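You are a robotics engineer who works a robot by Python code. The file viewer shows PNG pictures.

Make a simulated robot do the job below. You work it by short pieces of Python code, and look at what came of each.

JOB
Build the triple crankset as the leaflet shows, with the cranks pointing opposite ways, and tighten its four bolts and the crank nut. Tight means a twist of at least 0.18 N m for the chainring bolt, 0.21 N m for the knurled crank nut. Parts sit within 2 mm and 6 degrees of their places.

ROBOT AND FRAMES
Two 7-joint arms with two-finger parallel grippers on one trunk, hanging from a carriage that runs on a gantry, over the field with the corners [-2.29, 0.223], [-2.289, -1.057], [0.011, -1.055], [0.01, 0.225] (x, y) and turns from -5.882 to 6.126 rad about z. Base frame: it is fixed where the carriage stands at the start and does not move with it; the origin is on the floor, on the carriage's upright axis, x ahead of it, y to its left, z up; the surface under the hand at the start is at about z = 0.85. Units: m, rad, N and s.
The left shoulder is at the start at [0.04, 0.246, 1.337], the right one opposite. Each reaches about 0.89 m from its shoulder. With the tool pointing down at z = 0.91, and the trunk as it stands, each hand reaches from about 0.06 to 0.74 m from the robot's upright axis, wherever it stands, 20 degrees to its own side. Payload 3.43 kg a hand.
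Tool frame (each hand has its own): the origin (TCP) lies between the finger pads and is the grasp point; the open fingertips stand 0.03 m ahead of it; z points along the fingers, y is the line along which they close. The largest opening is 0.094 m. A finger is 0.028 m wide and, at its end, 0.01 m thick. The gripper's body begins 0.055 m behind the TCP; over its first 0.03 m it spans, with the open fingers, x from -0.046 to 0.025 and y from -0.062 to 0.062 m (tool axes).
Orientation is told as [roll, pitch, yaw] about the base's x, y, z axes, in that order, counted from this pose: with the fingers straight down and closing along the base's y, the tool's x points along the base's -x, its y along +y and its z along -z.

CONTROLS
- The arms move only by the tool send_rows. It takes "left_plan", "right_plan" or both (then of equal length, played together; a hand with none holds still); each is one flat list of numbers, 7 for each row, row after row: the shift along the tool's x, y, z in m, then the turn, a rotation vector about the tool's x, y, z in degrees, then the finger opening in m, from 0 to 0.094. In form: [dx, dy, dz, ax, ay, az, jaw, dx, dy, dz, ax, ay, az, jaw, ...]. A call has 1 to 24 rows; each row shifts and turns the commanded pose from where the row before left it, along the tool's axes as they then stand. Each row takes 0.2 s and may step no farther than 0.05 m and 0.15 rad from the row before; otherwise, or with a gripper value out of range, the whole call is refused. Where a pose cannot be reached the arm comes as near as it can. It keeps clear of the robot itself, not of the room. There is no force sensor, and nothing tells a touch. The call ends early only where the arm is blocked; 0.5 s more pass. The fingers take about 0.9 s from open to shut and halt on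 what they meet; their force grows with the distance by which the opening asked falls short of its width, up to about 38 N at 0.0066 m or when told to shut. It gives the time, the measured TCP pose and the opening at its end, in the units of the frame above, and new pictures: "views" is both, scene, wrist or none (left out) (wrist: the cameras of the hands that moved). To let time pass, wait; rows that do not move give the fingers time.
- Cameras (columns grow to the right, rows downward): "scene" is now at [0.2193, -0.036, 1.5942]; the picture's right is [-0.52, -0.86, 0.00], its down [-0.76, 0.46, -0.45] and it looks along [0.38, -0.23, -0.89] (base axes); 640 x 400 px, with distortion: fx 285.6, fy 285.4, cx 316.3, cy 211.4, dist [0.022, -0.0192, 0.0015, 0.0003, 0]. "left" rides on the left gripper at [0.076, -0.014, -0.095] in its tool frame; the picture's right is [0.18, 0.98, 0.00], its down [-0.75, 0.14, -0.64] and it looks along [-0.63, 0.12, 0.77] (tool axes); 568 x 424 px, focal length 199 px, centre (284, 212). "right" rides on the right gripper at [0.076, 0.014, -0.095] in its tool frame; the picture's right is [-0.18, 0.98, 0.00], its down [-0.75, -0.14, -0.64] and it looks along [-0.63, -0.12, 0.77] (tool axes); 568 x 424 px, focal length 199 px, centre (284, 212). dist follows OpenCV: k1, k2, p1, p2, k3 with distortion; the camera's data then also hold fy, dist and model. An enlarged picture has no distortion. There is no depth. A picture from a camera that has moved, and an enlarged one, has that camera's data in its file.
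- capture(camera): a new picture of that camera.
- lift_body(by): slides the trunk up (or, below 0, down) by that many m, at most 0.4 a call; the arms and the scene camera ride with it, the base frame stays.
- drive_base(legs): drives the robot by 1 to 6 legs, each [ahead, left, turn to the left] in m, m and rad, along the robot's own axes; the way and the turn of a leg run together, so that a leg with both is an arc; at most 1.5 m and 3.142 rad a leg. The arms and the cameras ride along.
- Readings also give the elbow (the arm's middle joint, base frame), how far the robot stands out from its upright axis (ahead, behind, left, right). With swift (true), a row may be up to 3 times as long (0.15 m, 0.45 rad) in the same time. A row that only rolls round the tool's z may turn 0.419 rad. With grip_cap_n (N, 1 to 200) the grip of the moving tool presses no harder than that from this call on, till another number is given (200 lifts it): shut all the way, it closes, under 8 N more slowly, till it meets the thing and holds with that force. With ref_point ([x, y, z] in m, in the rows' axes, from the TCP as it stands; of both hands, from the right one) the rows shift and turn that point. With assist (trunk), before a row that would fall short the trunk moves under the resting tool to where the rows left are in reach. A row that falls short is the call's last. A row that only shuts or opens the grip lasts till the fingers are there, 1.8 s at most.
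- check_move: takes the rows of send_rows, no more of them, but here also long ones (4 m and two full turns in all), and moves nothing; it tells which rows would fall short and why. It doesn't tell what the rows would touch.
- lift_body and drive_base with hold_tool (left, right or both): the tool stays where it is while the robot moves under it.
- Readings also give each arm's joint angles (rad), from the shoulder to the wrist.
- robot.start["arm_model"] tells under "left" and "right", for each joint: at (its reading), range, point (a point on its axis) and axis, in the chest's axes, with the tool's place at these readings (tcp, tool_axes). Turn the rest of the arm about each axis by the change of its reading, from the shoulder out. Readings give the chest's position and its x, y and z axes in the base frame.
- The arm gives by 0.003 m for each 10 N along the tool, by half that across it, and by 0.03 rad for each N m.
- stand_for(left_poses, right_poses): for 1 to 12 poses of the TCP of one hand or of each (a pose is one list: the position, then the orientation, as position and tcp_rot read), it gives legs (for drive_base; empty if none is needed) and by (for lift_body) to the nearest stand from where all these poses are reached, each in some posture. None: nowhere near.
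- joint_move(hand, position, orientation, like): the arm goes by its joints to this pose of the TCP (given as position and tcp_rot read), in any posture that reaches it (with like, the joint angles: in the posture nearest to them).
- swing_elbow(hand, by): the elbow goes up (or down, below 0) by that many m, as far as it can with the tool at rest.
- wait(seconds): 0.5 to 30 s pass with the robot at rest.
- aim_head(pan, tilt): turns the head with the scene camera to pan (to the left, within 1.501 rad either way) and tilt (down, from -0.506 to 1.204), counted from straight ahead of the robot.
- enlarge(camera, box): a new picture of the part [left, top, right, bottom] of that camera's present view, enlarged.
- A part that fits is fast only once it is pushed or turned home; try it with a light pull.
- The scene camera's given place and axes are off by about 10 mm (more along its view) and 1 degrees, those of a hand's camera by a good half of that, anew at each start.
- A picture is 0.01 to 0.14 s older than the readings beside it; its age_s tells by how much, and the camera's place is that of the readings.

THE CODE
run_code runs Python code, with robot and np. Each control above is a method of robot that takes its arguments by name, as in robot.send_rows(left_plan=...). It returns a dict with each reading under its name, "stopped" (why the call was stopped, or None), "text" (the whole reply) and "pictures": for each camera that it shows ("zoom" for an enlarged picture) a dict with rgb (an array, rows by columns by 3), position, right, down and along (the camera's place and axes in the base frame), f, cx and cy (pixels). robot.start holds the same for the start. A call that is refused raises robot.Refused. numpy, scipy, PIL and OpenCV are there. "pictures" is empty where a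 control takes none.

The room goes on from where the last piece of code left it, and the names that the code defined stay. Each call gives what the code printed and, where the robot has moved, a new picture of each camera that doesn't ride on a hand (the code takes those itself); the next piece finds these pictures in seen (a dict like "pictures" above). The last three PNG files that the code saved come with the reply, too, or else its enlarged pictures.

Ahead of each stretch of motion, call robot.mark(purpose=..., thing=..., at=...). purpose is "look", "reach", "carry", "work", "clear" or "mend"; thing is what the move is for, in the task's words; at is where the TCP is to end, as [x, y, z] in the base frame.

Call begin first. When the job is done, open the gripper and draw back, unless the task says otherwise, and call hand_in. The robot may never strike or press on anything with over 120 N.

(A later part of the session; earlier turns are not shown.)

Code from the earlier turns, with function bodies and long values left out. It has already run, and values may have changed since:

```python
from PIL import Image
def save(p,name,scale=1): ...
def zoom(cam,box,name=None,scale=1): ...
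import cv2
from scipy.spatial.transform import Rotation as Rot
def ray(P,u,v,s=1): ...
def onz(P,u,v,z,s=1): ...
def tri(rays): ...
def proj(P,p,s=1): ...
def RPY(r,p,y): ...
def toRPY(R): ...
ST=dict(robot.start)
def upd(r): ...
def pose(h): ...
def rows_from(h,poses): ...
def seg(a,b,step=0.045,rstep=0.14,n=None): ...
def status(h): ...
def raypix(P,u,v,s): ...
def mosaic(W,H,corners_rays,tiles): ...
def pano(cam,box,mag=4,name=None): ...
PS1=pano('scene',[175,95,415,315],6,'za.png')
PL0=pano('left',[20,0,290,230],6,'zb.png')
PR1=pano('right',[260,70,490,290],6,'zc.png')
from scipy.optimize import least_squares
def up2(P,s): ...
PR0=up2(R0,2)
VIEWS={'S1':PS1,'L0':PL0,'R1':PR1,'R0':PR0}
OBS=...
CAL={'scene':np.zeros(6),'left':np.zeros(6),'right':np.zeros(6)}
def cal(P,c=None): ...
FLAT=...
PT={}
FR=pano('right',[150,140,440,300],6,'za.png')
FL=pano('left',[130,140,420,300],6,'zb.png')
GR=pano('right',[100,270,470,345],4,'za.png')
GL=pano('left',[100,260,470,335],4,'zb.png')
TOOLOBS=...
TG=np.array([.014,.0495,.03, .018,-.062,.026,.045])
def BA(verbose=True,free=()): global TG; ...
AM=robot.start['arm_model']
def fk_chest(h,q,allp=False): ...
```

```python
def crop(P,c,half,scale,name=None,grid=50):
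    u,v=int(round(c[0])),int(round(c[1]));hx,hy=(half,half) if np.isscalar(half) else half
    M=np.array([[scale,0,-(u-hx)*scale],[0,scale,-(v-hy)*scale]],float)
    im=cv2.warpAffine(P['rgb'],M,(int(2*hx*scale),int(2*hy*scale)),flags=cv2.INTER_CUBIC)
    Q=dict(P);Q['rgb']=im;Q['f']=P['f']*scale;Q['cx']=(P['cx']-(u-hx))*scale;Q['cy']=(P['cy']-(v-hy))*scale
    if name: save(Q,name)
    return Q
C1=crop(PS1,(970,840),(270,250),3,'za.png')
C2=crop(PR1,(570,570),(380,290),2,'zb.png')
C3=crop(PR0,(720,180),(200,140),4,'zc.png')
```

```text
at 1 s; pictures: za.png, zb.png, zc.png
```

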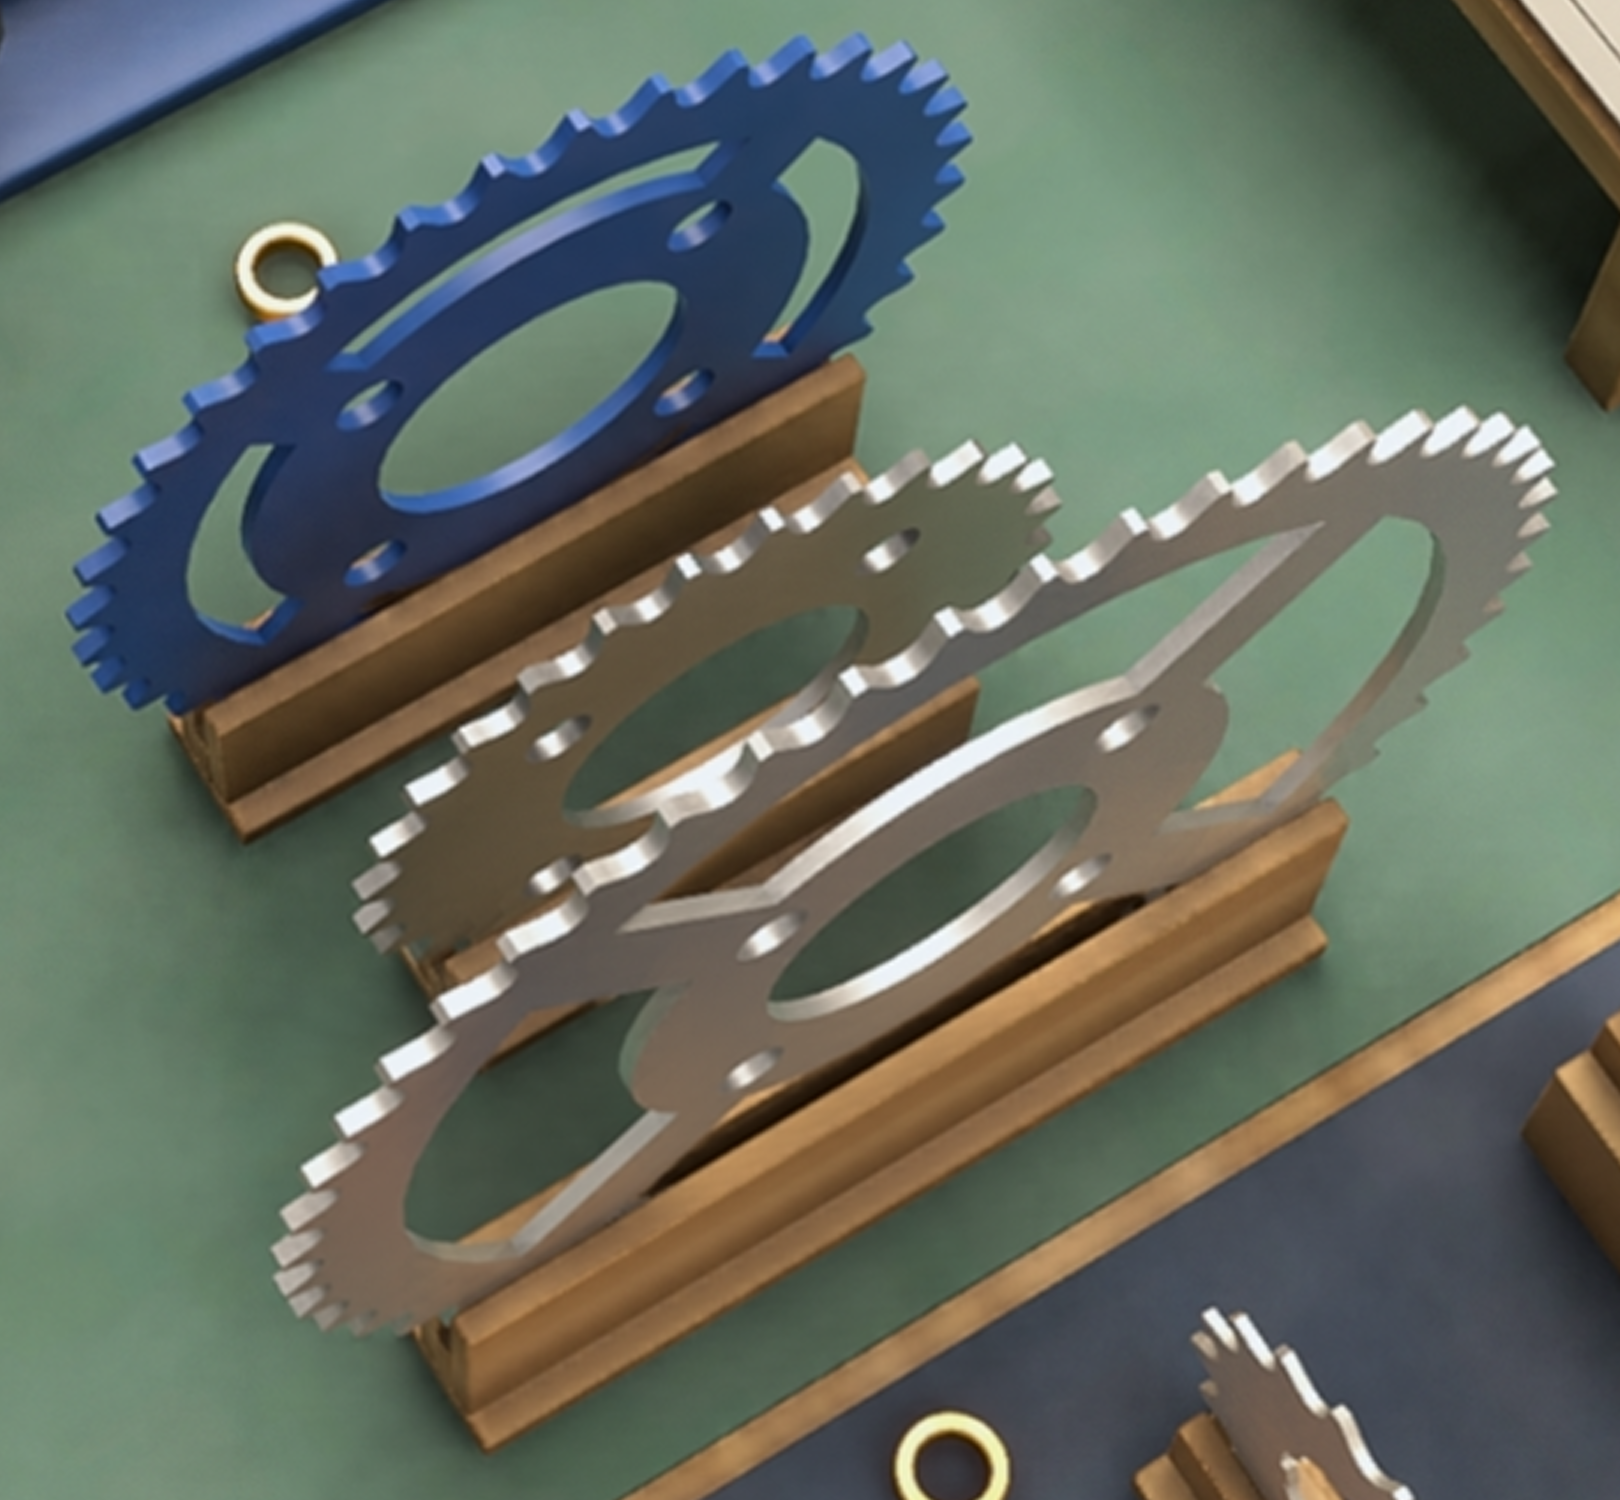

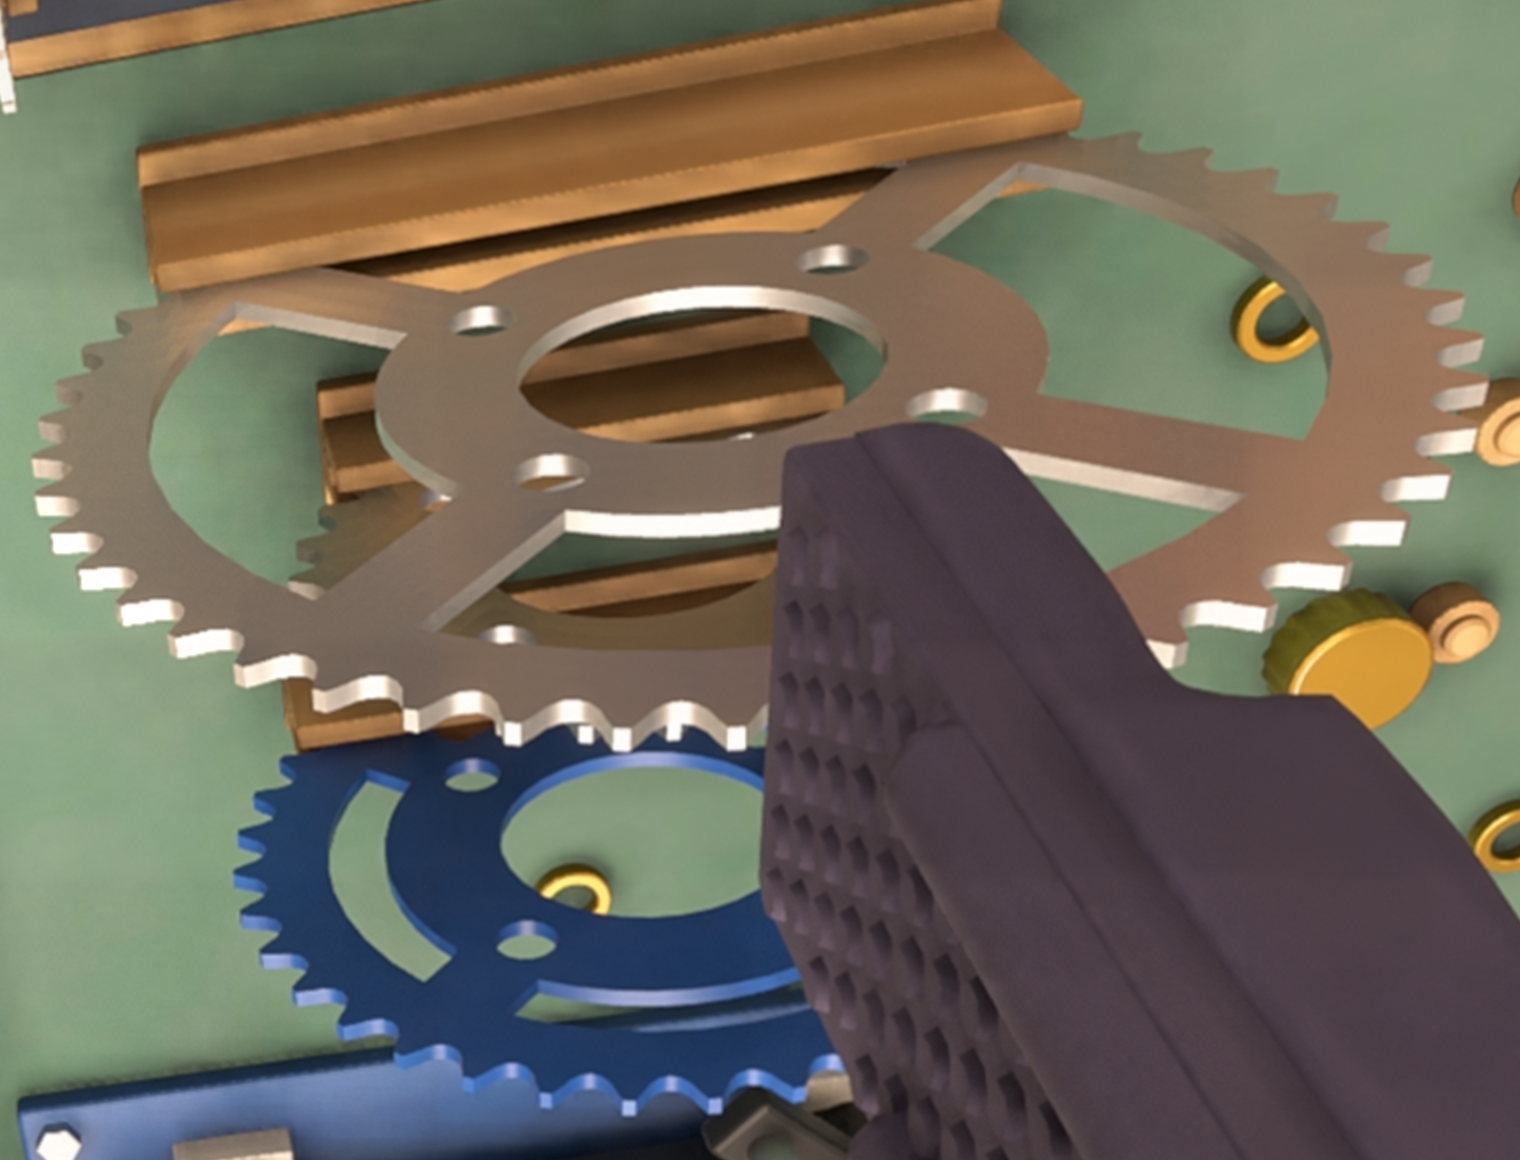

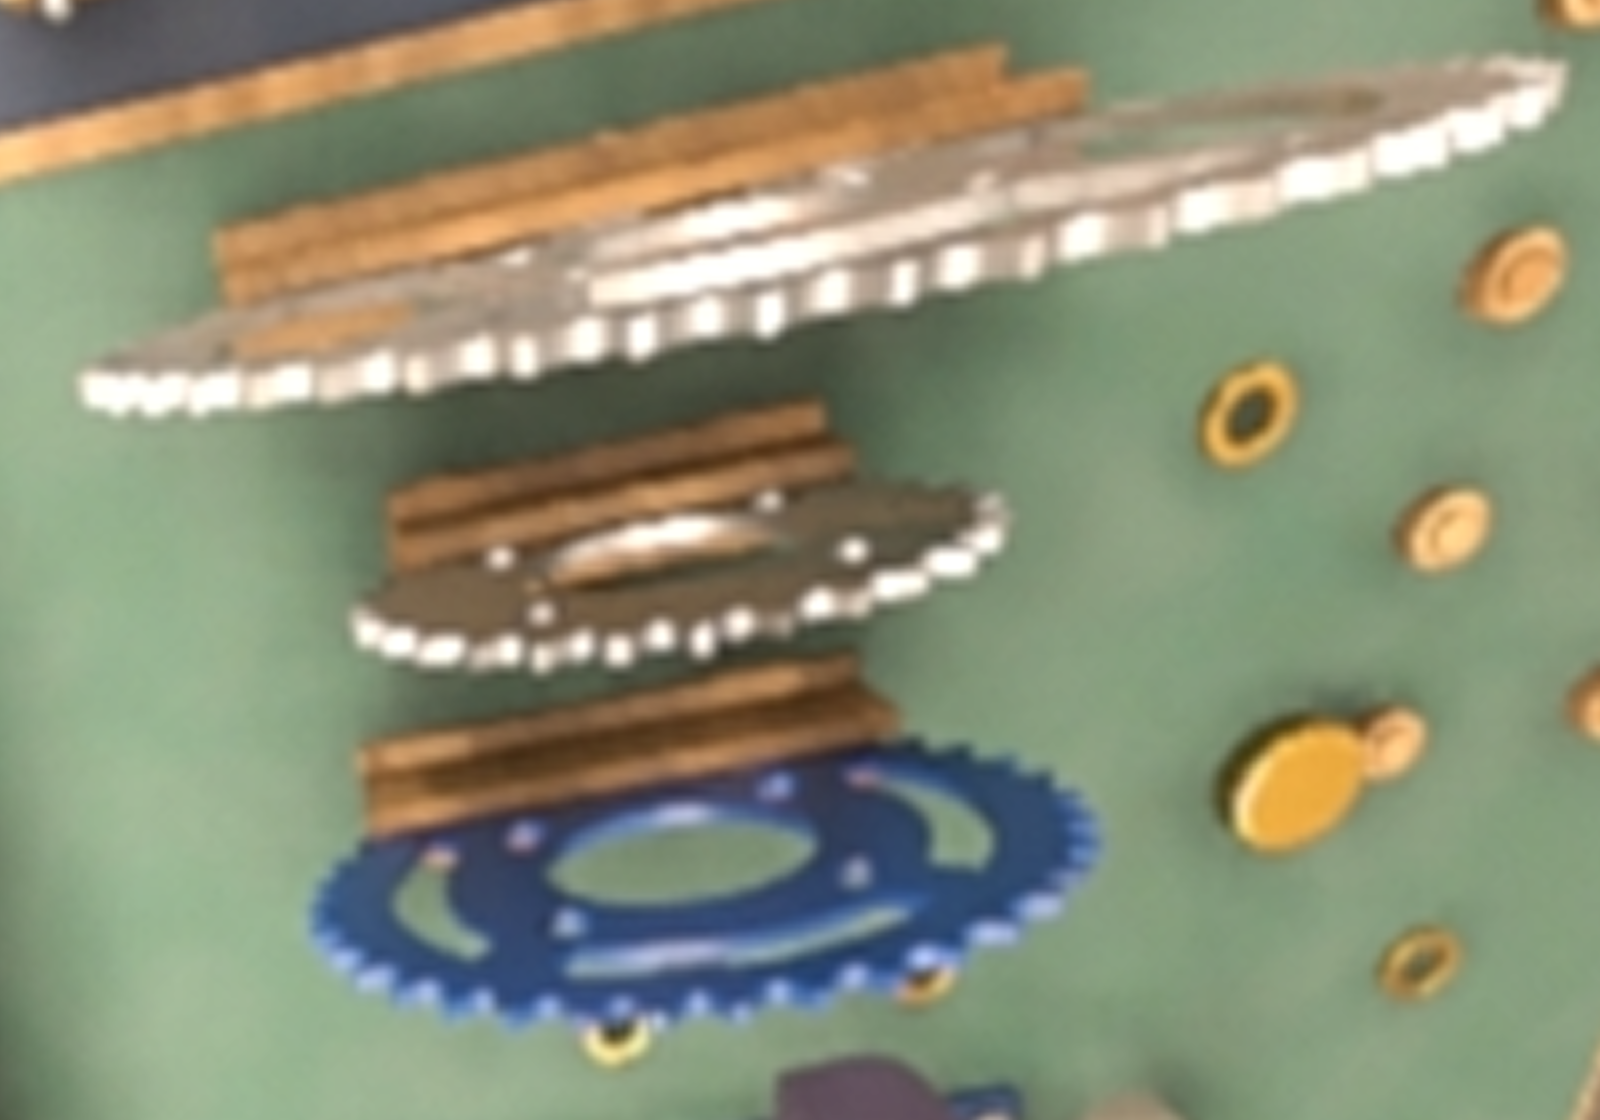

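```python
BC=0.038/np.sqrt(2)
def fit_ring(obs,c0,Rr0,prior=0.02):
    # obs: (P,(i,j),uv); ring frame: x,y in the face, z normal
    def res(x):
        R=Rot.from_rotvec(x[3:]).as_matrix()@Rr0
        return np.concatenate([(proj(cal(P),x[:3]+R@[i*BC,j*BC,0])-uv)/2 for P,(i,j),uv in obs]+[x[3:]/prior])
    s=least_squares(res,np.r_[c0,0,0,0]);print(s.x[:3],np.degrees(s.x[3:]),(s.fun*2).round(1))
    return s.x[:3],Rot.from_rotvec(s.x[3:]).as_matrix()@Rr0
Rst=np.array([[0,-1,0],[0,0,1],[-1,0,0]],float).T   # ring x=-y base, ring y=up, normal=-x
big=fit_ring([(C1,(-1,1),(772,935)),(C1,(1,1),(1130,726)),(C1,(-1,-1),(755,1068)),(C1,(1,-1),(1083,875)),
 (C2,(-1,1),(947,405)),(C2,(1,1),(552,472)),(C2,(-1,-1),(833,259)),(C2,(1,-1),(481,320))],[.39,-.22,.95],Rst)
blue=fit_ring([(C1,(-1,1),(370,405)),(C1,(1,1),(700,225)),(C1,(-1,-1),(376,562)),(C1,(1,-1),(684,391)),
 (C2,(1,1),(527,940)),(C2,(1,-1),(471,775))],[.49,-.22,.93],Rst)
small=fit_ring([(C1,(-1,1),(559,738)),(C1,(1,1),(891,550)),(C1,(-1,-1),(556,877)),(C2,(1,1),(508,637))],[.44,-.22,.92],Rst)
def rectify(P,c,R,half,res=0.0002,name=None):
    hx,hy=(half,half) if np.isscalar(half) else half
    xs=np.arange(-hx,hx,res);ys=np.arange(hy,-hy,-res)
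    X,Y=np.meshgrid(xs,ys);W=np.asarray(c)+X[...,None]*R[:,0]+Y[...,None]*R[:,1]
    uv=proj(P,W).astype(np.float32)
    im=cv2.remap(P['rgb'],uv[...,0],uv[...,1],cv2.INTER_CUBIC)
    if name: Image.fromarray(im).save(name)
    return im
ims=[rectify(cal(PR1),*big,0.11),rectify(cal(PS1),*blue,0.11),rectify(cal(PS1),*small,0.11)]
for im in ims:
    for r_ in range(10,111,10): cv2.line(im,(550+r_*5,540),(550+r_*5,560),(255,0,0),1);cv2.line(im,(540,550-r_*5),(560,550-r_*5),(255,0,0),1)
for im,n in zip(ims,['za','zb','zc']): Image.fromarray(im).save(n+'.png')
```

```text
[ 0.3771 -0.2261  0.9557] [-0.2897  0.188  -0.1706] [ 2.8 -1.9 -3.1  2.2 -0.  -0.4  0.5 -0.6  1.2  0.3 -0.5 -0.2 -0.2 -0.7 -0.1  0.1 -0.5  0.3 -0.3]
[ 0.4779 -0.2262  0.9302] [-0.1411  0.0208  0.0475] [ 0.7 -0.4 -1.2  0.3  0.7 -0.6  0.2 -0.2 -0.2 -0.6  1.1 -0.2 -0.2  0.   0.1]
[ 0.4266 -0.2259  0.9158] [-0.2034  0.4687 -0.5174] [ 1.2 -0.2 -0.8  3.9 -0.  -0.3 -1.   3.9 -0.4  0.8 -0.9]
at 1 s; pictures: za.png, zb.png, zc.png
```

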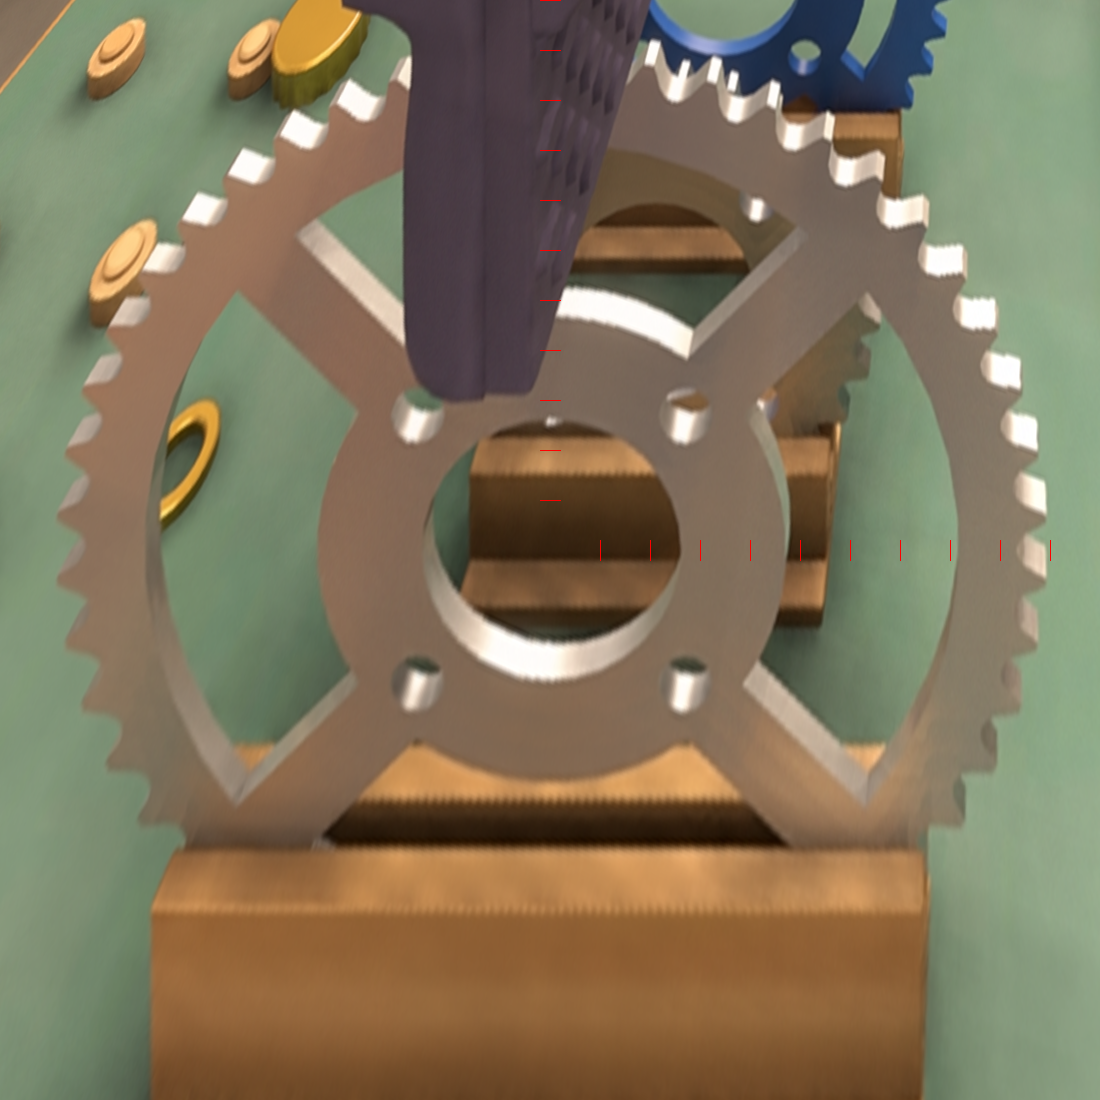

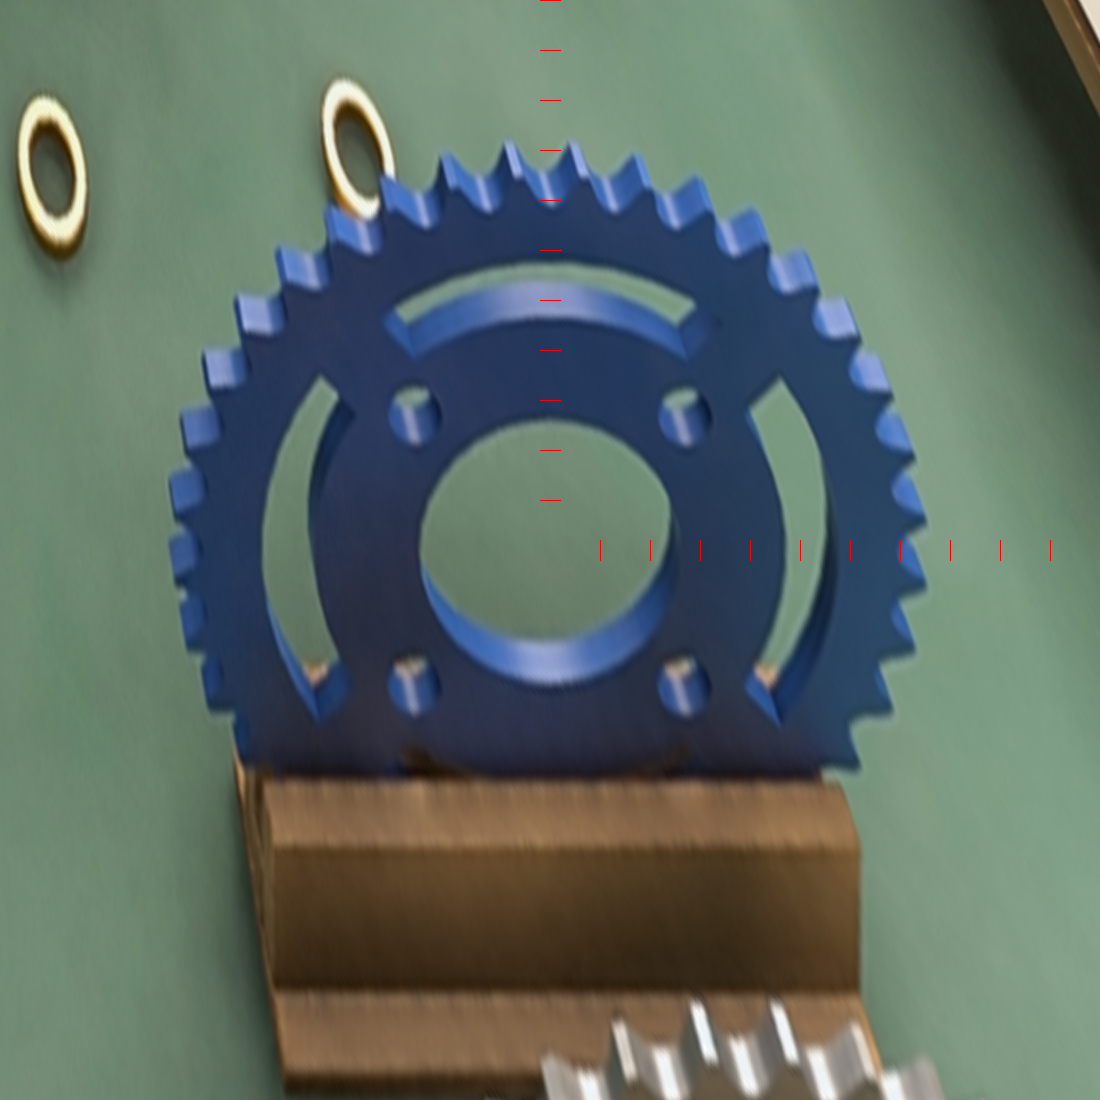

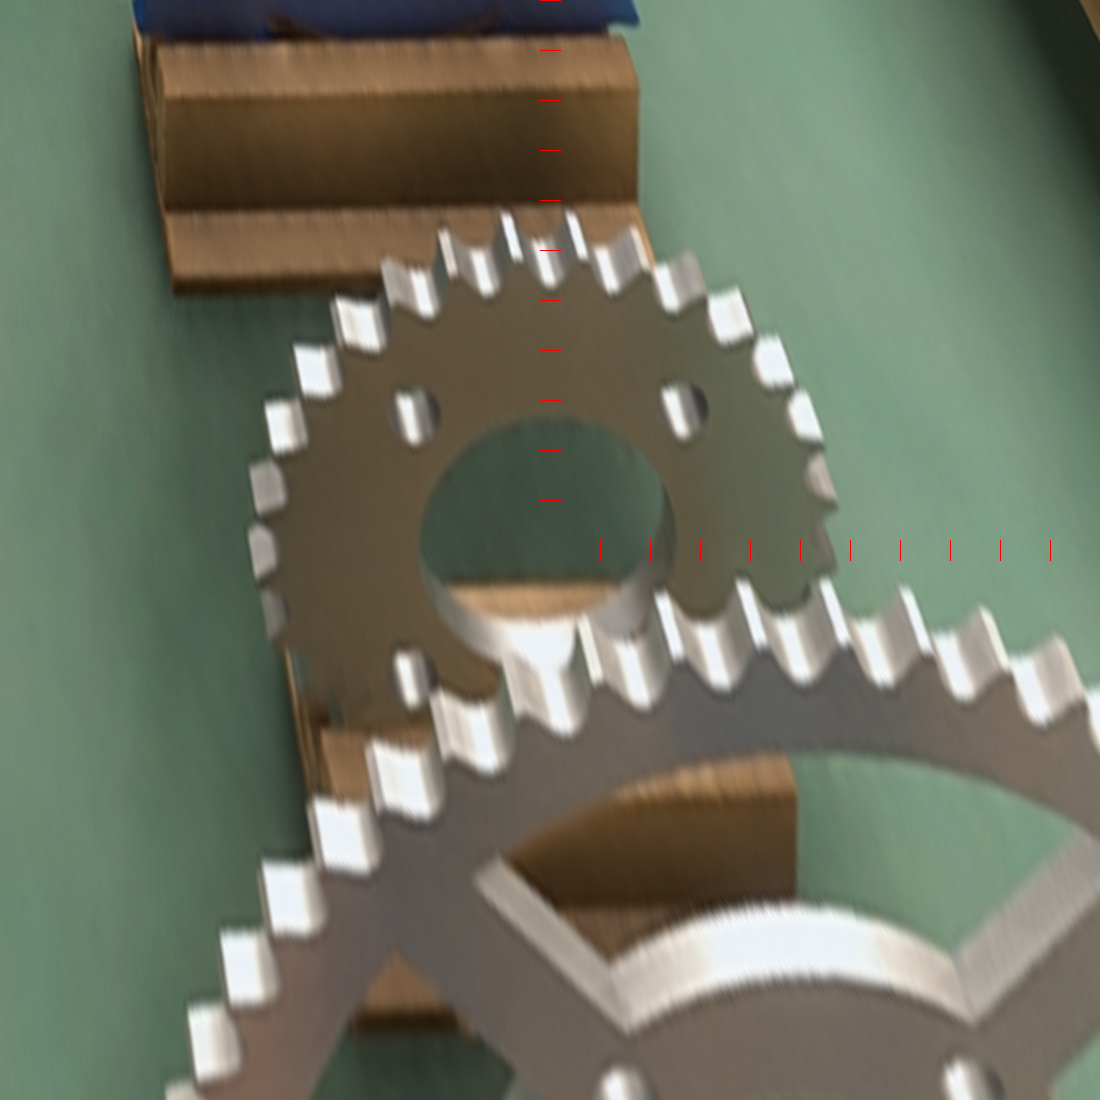

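```python
D1=crop(PS1,(540,600),(200,200),4,'za.png')
D2=crop(PL0,(960,760),(270,190),3,'zb.png')
D3=crop(PS1,(640,240),(200,200),4,'zc.png')
```

```text
at 1 s; pictures: za.png, zb.png, zc.png
```

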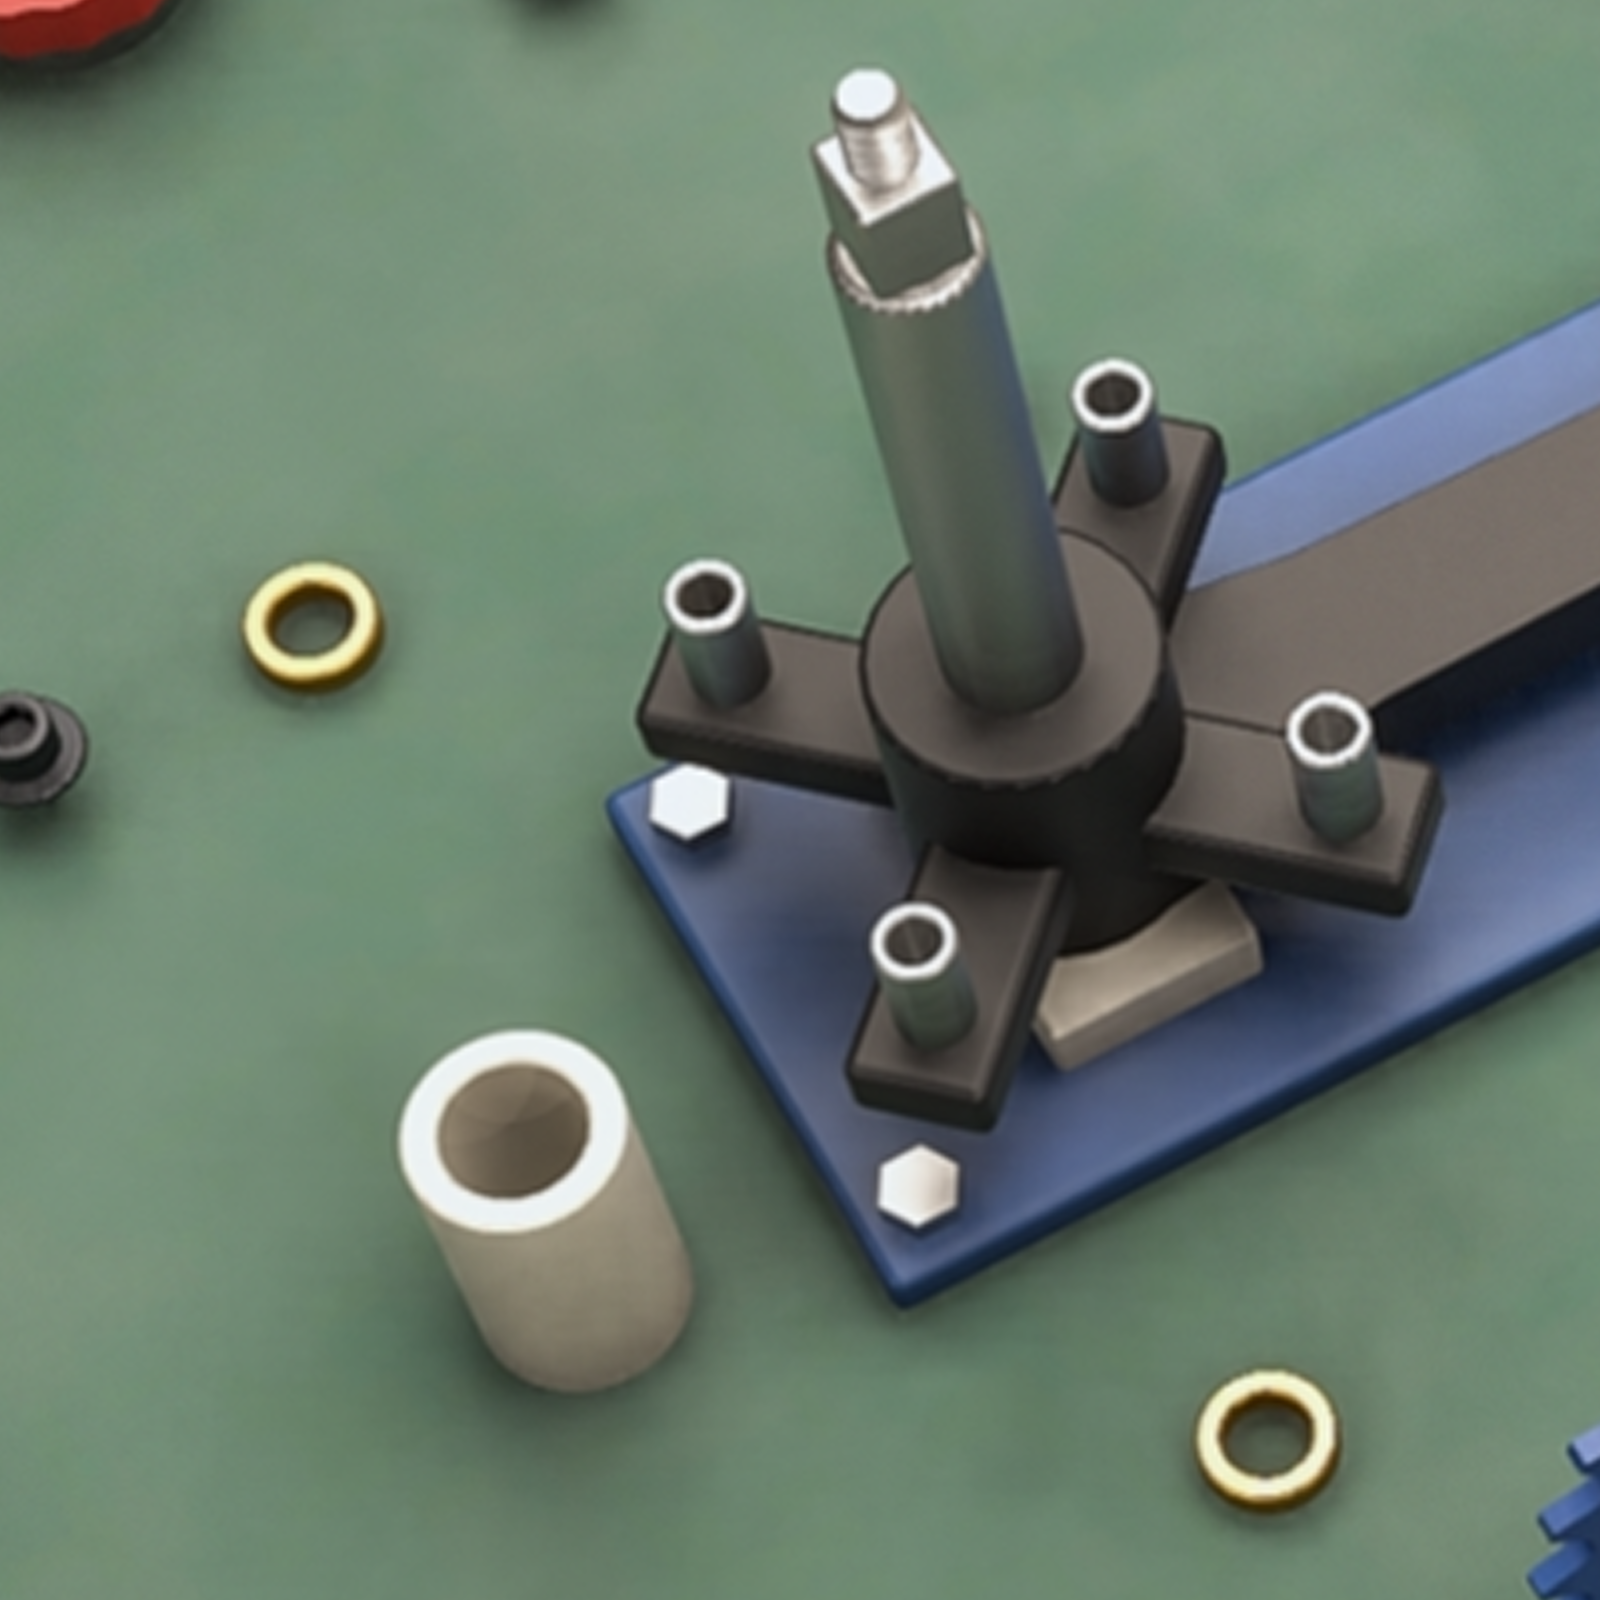

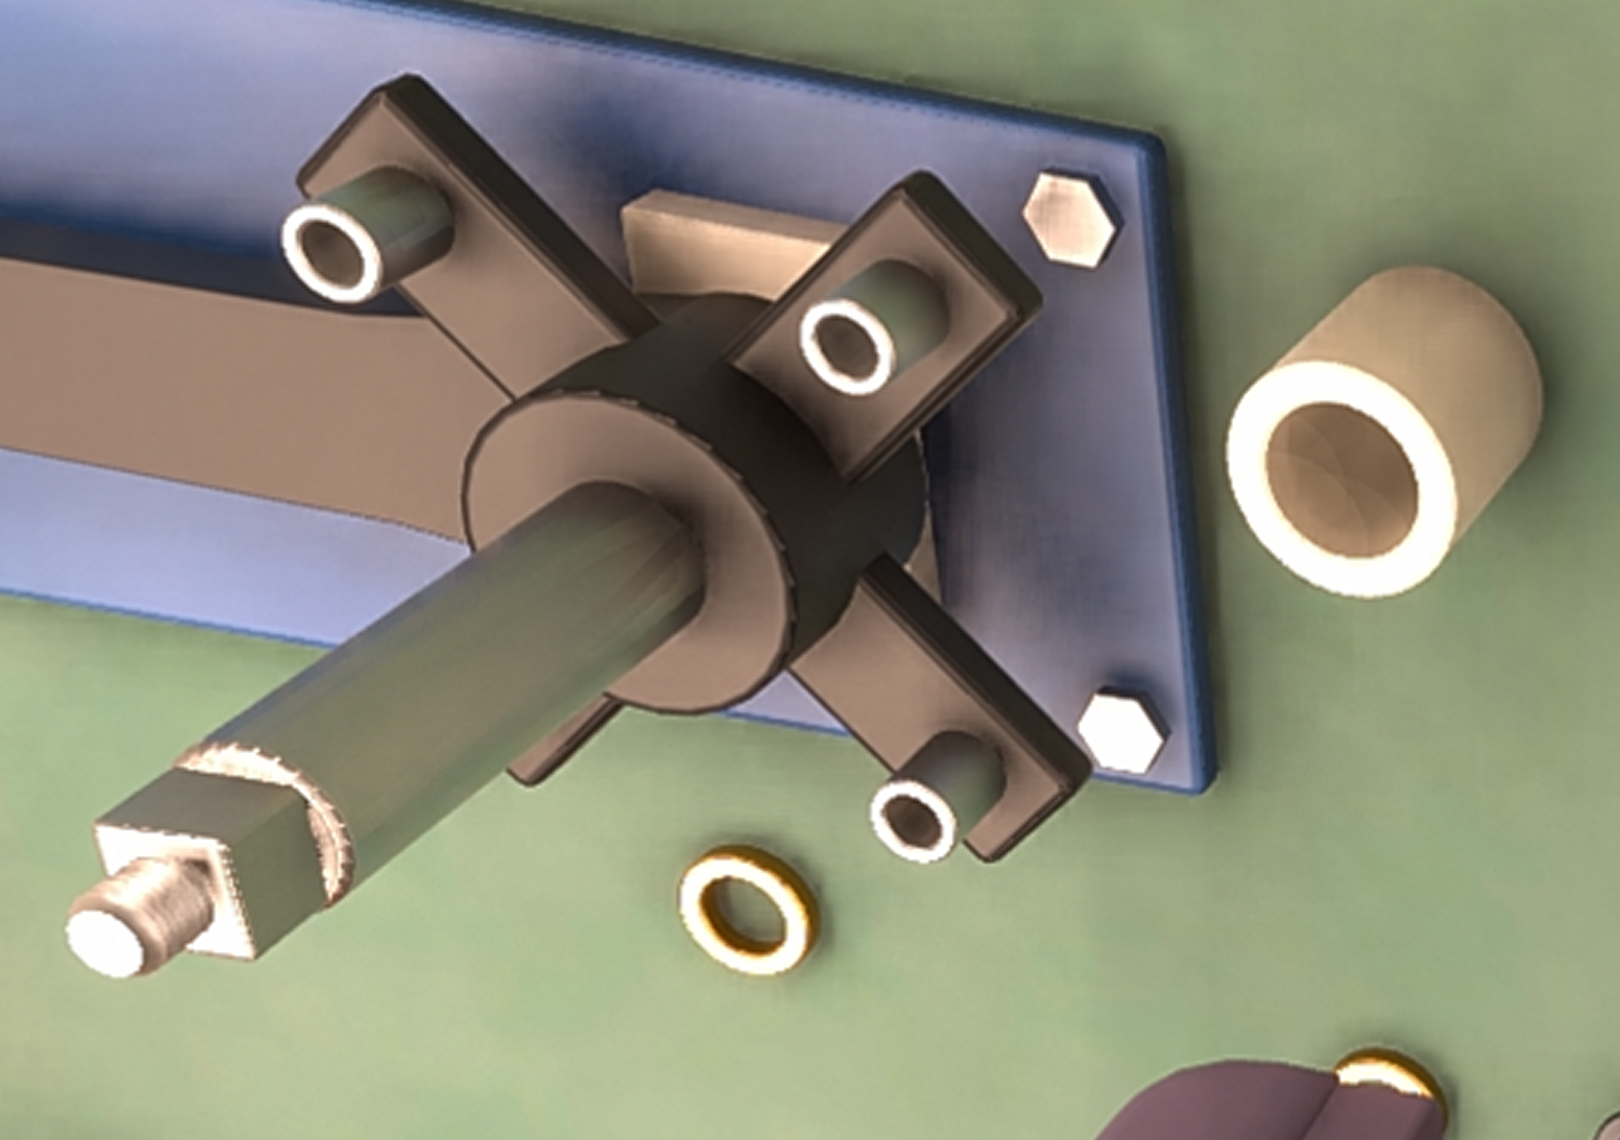

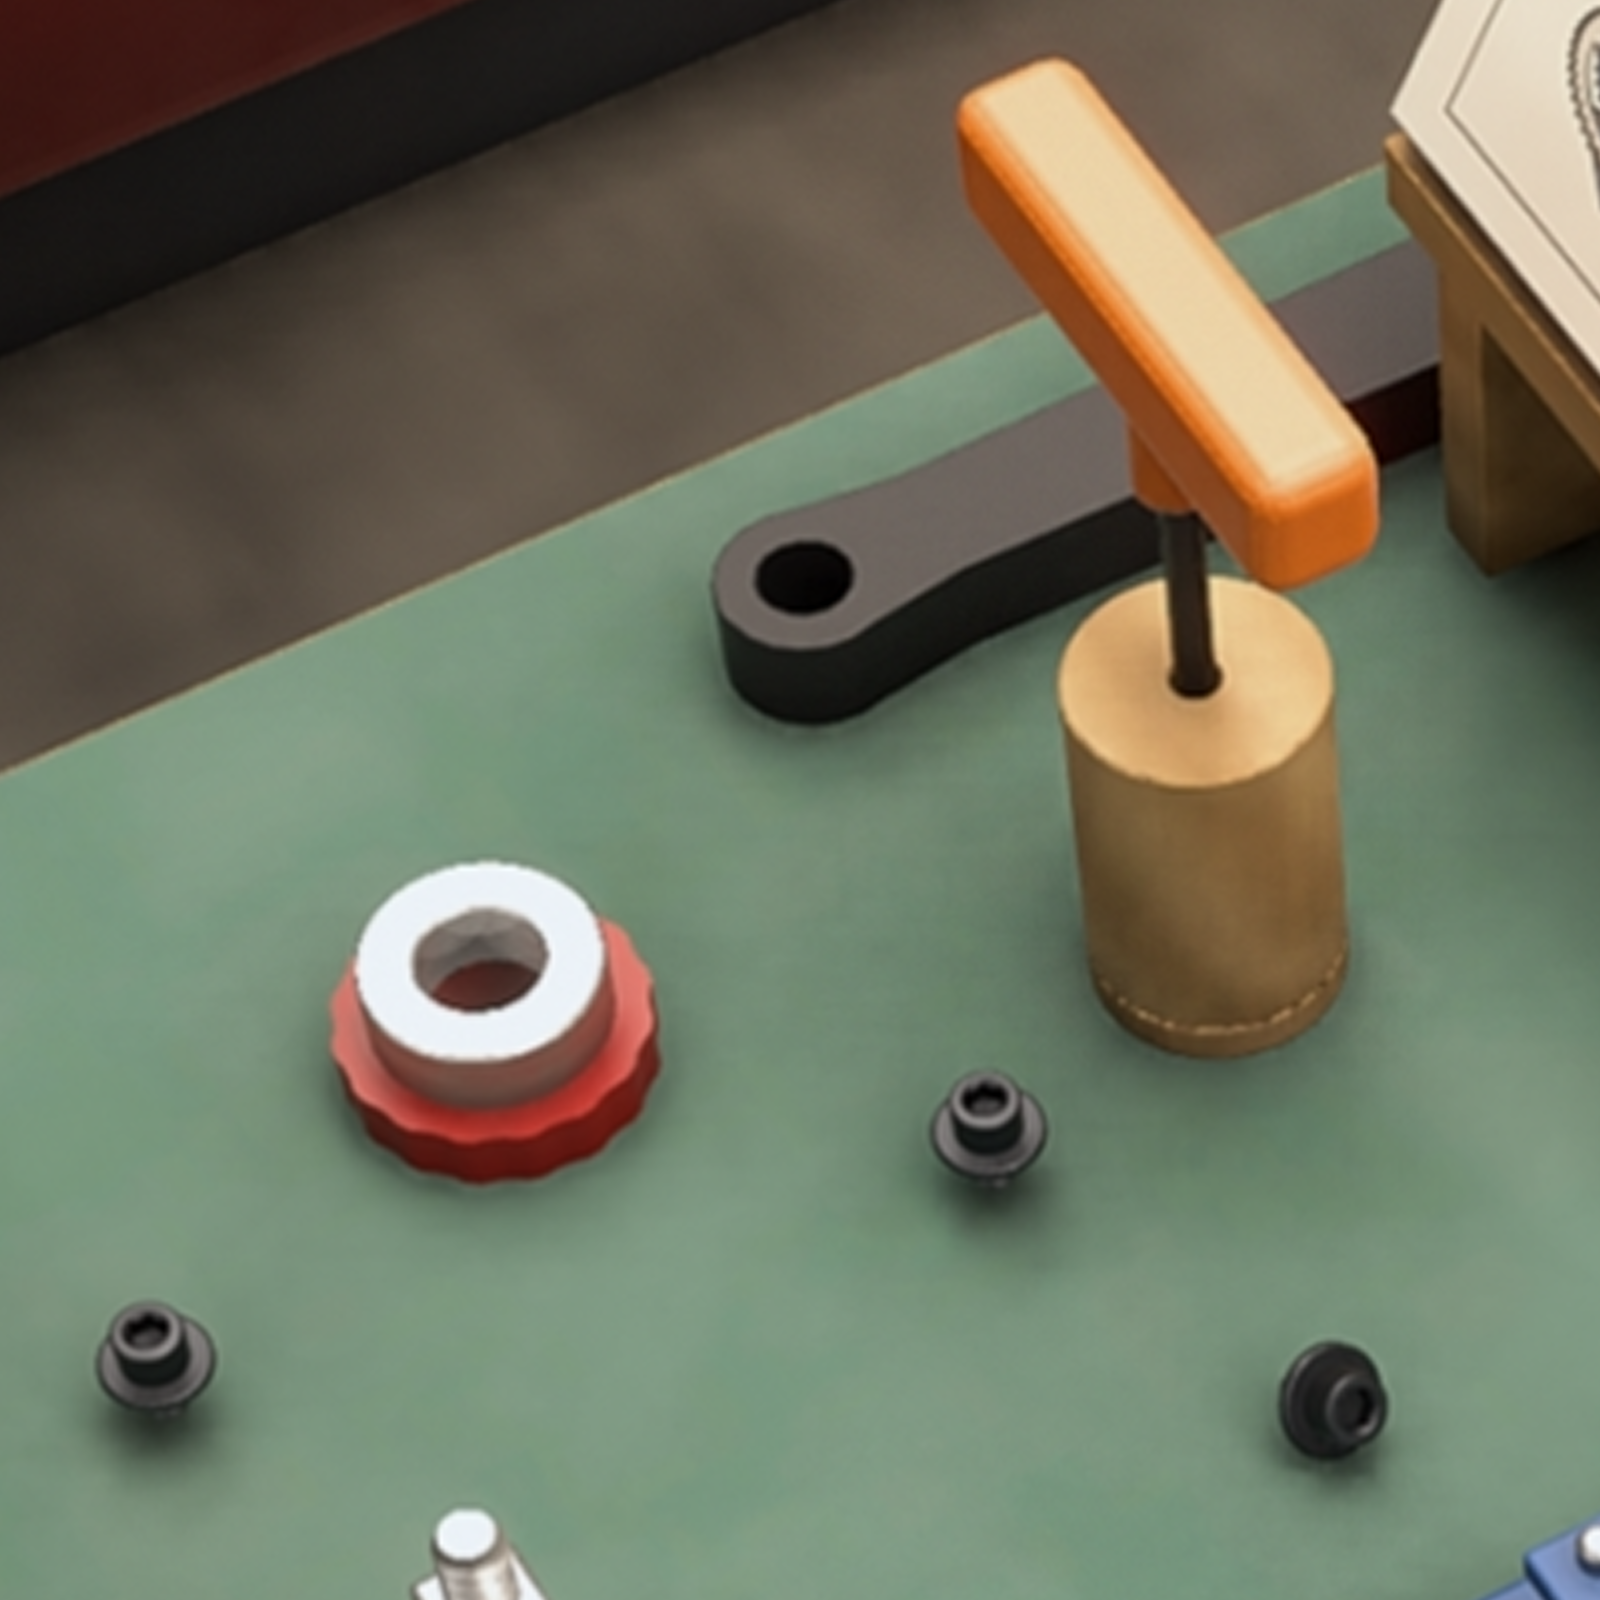

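```python
def circ_from_pts(P,pts,xy):
    # z and r of a level circle about the upright axis xy from pixel points on it
    def res(x): return [np.hypot(*(onz(cal(P),*uv,x[0])[:2]-xy))-x[1] for uv in pts]
    s=least_squares(res,[0.9,0.01]);return s.x.round(4),(s.fun*1000).round(2)
def circ_free(P,pts,z):
    W=np.array([onz(cal(P),*uv,z)[:2] for uv in pts])
    s=least_squares(lambda x:np.hypot(*(W-x[:2]).T)-x[2],[*W.mean(0),.005]);return s.x.round(4),(s.fun*1000).round(2)
SP=np.mean([PT['post%d'%i][:2] for i in(1,2,3,4)],0);print('SP',SP)
print('post2 top',circ_from_pts(D1,[(872,944),(915,903),(957,938),(913,980)],PT['post2'][:2]),circ_from_pts(D2,[(799,335),(838,297),(896,355),(858,396)],PT['post2'][:2]))
print('post2 bore',circ_from_pts(D2,[(816,338),(840,315),(880,354),(855,379)],PT['post2'][:2]))
print('post2 base',circ_from_pts(D1,[(893,1022),(935,1051),(977,1012)],PT['post2'][:2]),circ_from_pts(D2,[(865,270),(895,258),(935,280),(950,315)],PT['post2'][:2]))
print('hub top',circ_from_pts(D1,[(860,665),(1010,785),(1165,650),(1070,528)],SP),circ_from_pts(D2,[(463,500),(590,391),(797,605),(680,715)],SP))
print('spindle base',circ_from_pts(D1,[(940,672),(1010,712),(1082,655)],SP))
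print('spindle shoulder',circ_from_pts(D1,[(827,255),(900,315),(990,250)],SP))
print('square top',[tri([ray(cal(D1),*a),ray(cal(D2),*b)]) for a,b in [((863,221),(222,840)),((957,176),(95,824)),((811,149),(253,959))]])
print('square bottom',[tri([ray(cal(D1),*a),ray(cal(D2),*b)]) for a,b in [((880,296),(299,789)),((972,254),(175,769))]])
print('thread',circ_from_pts(D1,[(833,105),(868,127),(903,100)],SP))
print('sleeve top',circ_free(D1,[(399,1140),(520,1029),(628,1115),(503,1235)],PT['sleeve'][2]),'bore',circ_free(D1,[(438,1135),(520,1061),(589,1122),(510,1198)],PT['sleeve'][2]))
print('sleeve bottom',circ_from_pts(D1,[(480,1340),(580,1393),(693,1290)],PT['sleeve'][:2]))
print('spacer',circ_free(D1,[(1195,1440),(1268,1369),(1341,1435),(1268,1505)],0.8528),circ_free(D1,[(1219,1440),(1268,1391),(1314,1435),(1266,1483)],0.8528))
print('spacer e',circ_free(D2,[(680,900),(728,850),(812,925),(762,976)],0.8528),'spacer h',circ_free(D1,[(242,625),(315,561),(384,622),(310,685)],0.8528))
print('cupA top',circ_free(D3,[(356,965),(485,861),(607,958),(478,1061)],PT['cupA'][2]),circ_free(D3,[(413,963),(485,907),(549,957),(478,1013)],PT['cupA'][2]))
print('cupA flange',circ_from_pts(D3,[(330,1020),(480,1142),(658,1010)],PT['cupA'][:2]),circ_from_pts(D3,[(345,1100),(480,1183),(660,1062)],PT['cupA'][:2]))
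print('holder',circ_from_pts(D3,[(1058,685),(1195,789),(1335,675)],PT['keyh'][:2]),circ_from_pts(D3,[(1091,970),(1220,1057),(1349,965)],PT['keyh'][:2]))
print('bolt head',circ_from_pts(D3,[(950,1100),(985,1069),(1021,1098),(986,1127)],PT['bolt3'][:2]),'flange',circ_from_pts(D3,[(931,1130),(990,1176),(1047,1128)],PT['bolt3'][:2]))
print('handle top',tri([ray(cal(PS1),733,114),ray(cal(PL0),428,1152)]),tri([ray(cal(PS1),697,64),ray(cal(PL0),470,1238)]),tri([ray(cal(PS1),769,163),ray(cal(PL0),385,1062)]))
for k,uv in {'cornerFL':(33,414),'edge':(464,1314),'far':(785,84)}.items(): print(k,onz(cal(PS1),*uv,0.848))
print('easel near leg',onz(cal(PS1),1236,726,0.848),onz(cal(PS1),1224,708,0.848),'far leg',onz(cal(PS1),812,184,0.848),onz(cal(PS1),802,172,0.848))
print('easel corner near',tri([ray(cal(PS1),1272,668),ray(cal(FR),697,183)]),'far',tri([ray(cal(PS1),788,70),ray(cal(PL0),410,1178)]))
```

```text
SP [ 0.6251 -0.1612]
post2 top (array([0.9079, 0.0049]), array([ 0.1 ,  0.04, -0.27,  0.13])) (array([0.908 , 0.0051]), array([-0.28, -0.37,  0.28,  0.37]))
post2 bore (array([0.9079, 0.0033]), array([-0.28, -0.45,  0.35,  0.38]))
post2 base (array([0.8907, 0.005 ]), array([ 0.27,  0.18, -0.46])) (array([0.89  , 0.0047]), array([ 0.02, -0.28, -0.04,  0.29]))
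hub top (array([0.9102, 0.0178]), array([ 0.09,  0.08, -0.18,  0.01])) (array([0.9097, 0.0179]), array([-0.32, -0.35,  0.29,  0.37]))
spindle base (array([0.9113, 0.0086]), array([ 0.26,  0.13, -0.39]))
spindle shoulder (array([0.944 , 0.0324]), array([ 5.27, -6.08,  0.81]))
square top [(array([ 0.6191, -0.1556,  1.0092]), [0.0003, 0.0003]), (array([ 0.6193, -0.1666,  1.0092]), [0.0001, 0.0001]), (array([ 0.63  , -0.1551,  1.0098]), [0.0001, 0.0001])]
square bottom [(array([ 0.6193, -0.1553,  0.9955]), [0.0002, 0.0002]), (array([ 0.6189, -0.166 ,  0.996 ]), [0.0, 0.0])]
thread (array([0.9829, 0.0262]), array([ 1.91, -2.27,  0.36]))
sleeve top (array([ 0.609 , -0.085 ,  0.0133]), array([-0.09,  0.09, -0.08,  0.08])) bore (array([ 0.6093, -0.0851,  0.0088]), array([-0.1,  0.1, -0.1,  0.1]))
sleeve bottom (array([0.8497, 0.0138]), array([ 0.52,  0.5 , -1.02]))
spacer (array([ 0.5471, -0.1462,  0.0088]), array([-0.11,  0.11, -0.11,  0.11])) (array([ 0.5472, -0.1461,  0.0058]), array([-0.18,  0.18, -0.18,  0.19]))
spacer e (array([ 0.6952, -0.1815,  0.0088]), array([-0.15,  0.15, -0.15,  0.15])) spacer h (array([ 0.7096, -0.0965,  0.0091]), array([-0.1,  0.1, -0.1,  0.1]))
cupA top (array([ 0.8186, -0.2349,  0.0171]), array([-0.13,  0.13, -0.13,  0.14])) (array([ 0.8187, -0.2349,  0.0092]), array([ 0.03, -0.03,  0.03, -0.03]))
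cupA flange (array([0.8575, 0.0223]), array([-0.34, -0.19,  0.54])) (array([0.8488, 0.0222]), array([ 0.03,  0.01, -0.05]))
holder (array([0.9048, 0.0182]), array([-0.01, -0.  ,  0.01])) (array([0.7574, 0.0726]), array([  8.06, -13.42,   5.36]))
bolt head (array([1.5981, 0.601 ]), array([0., 0., 0., 0.])) flange (array([0.8593, 0.0079]), array([ 0.21,  0.06, -0.28]))
handle top (array([ 0.7771, -0.3267,  0.9748]), [0.0006, 0.0006]) (array([ 0.8178, -0.3285,  0.9741]), [0.0005, 0.0005]) (array([ 0.7396, -0.3256,  0.9745]), [0.0015, 0.0015])
cornerFL [0.8998 0.0419 0.848 ]
edge [0.3681 0.0417 0.848 ]
far [ 0.8984 -0.4215  0.848 ]
easel near leg [ 0.4194 -0.3954  0.848 ] [ 0.4302 -0.3962  0.848 ] far leg [ 0.8228 -0.3954  0.848 ] [ 0.8337 -0.3951  0.848 ]
easel corner near (array([ 0.4113, -0.389 ,  0.9278]), [0.0004, 0.0004]) far (array([ 0.8358, -0.3898,  0.9252]), [0.0002, 0.0002])
at 1 s; pictures: none, as the robot has not moved
```

```python
HL=pano('scene',[0,60,200,240],6)
HR=pano('scene',[380,60,580,260],6)
def draw_box(im,P,p,R,lo,hi,col):
    c=np.array([[x,y,z] for x in(lo[0],hi[0]) for y in(lo[1],hi[1]) for z in(lo[2],hi[2])])
    uv=proj(P,p+c@R.T)
    for i in range(8):
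        for j in range(i):
            if bin(i^j).count('1')==1: cv2.line(im,tuple(uv[i].round().astype(int)),tuple(uv[j].round().astype(int)),col,1,cv2.LINE_AA)
for P,h,n,sy in((HL,'left','za.png',-1),(HR,'right','zb.png',1)):
    im=P['rgb'].copy();p,R=pose(h);Q=cal(P)
    im=(255*(im/255.)**0.6).astype(np.uint8)
    draw_box(im,Q,p,R,[-.046,-.062,-.085],[.025,.062,-.055],(255,0,0))
    for s in(-1,1): draw_box(im,Q,p,R,[-.014,s*.047,-.055],[.014,s*.057,.03],(0,255,0))
    cv2.circle(im,tuple(proj(Q,p+R@[.076,sy*.014,-.095]).round().astype(int)),5,(255,255,0),2)
    Image.fromarray(im).save(n)
```

```text
at 1 s; pictures: za.png, zb.png
```

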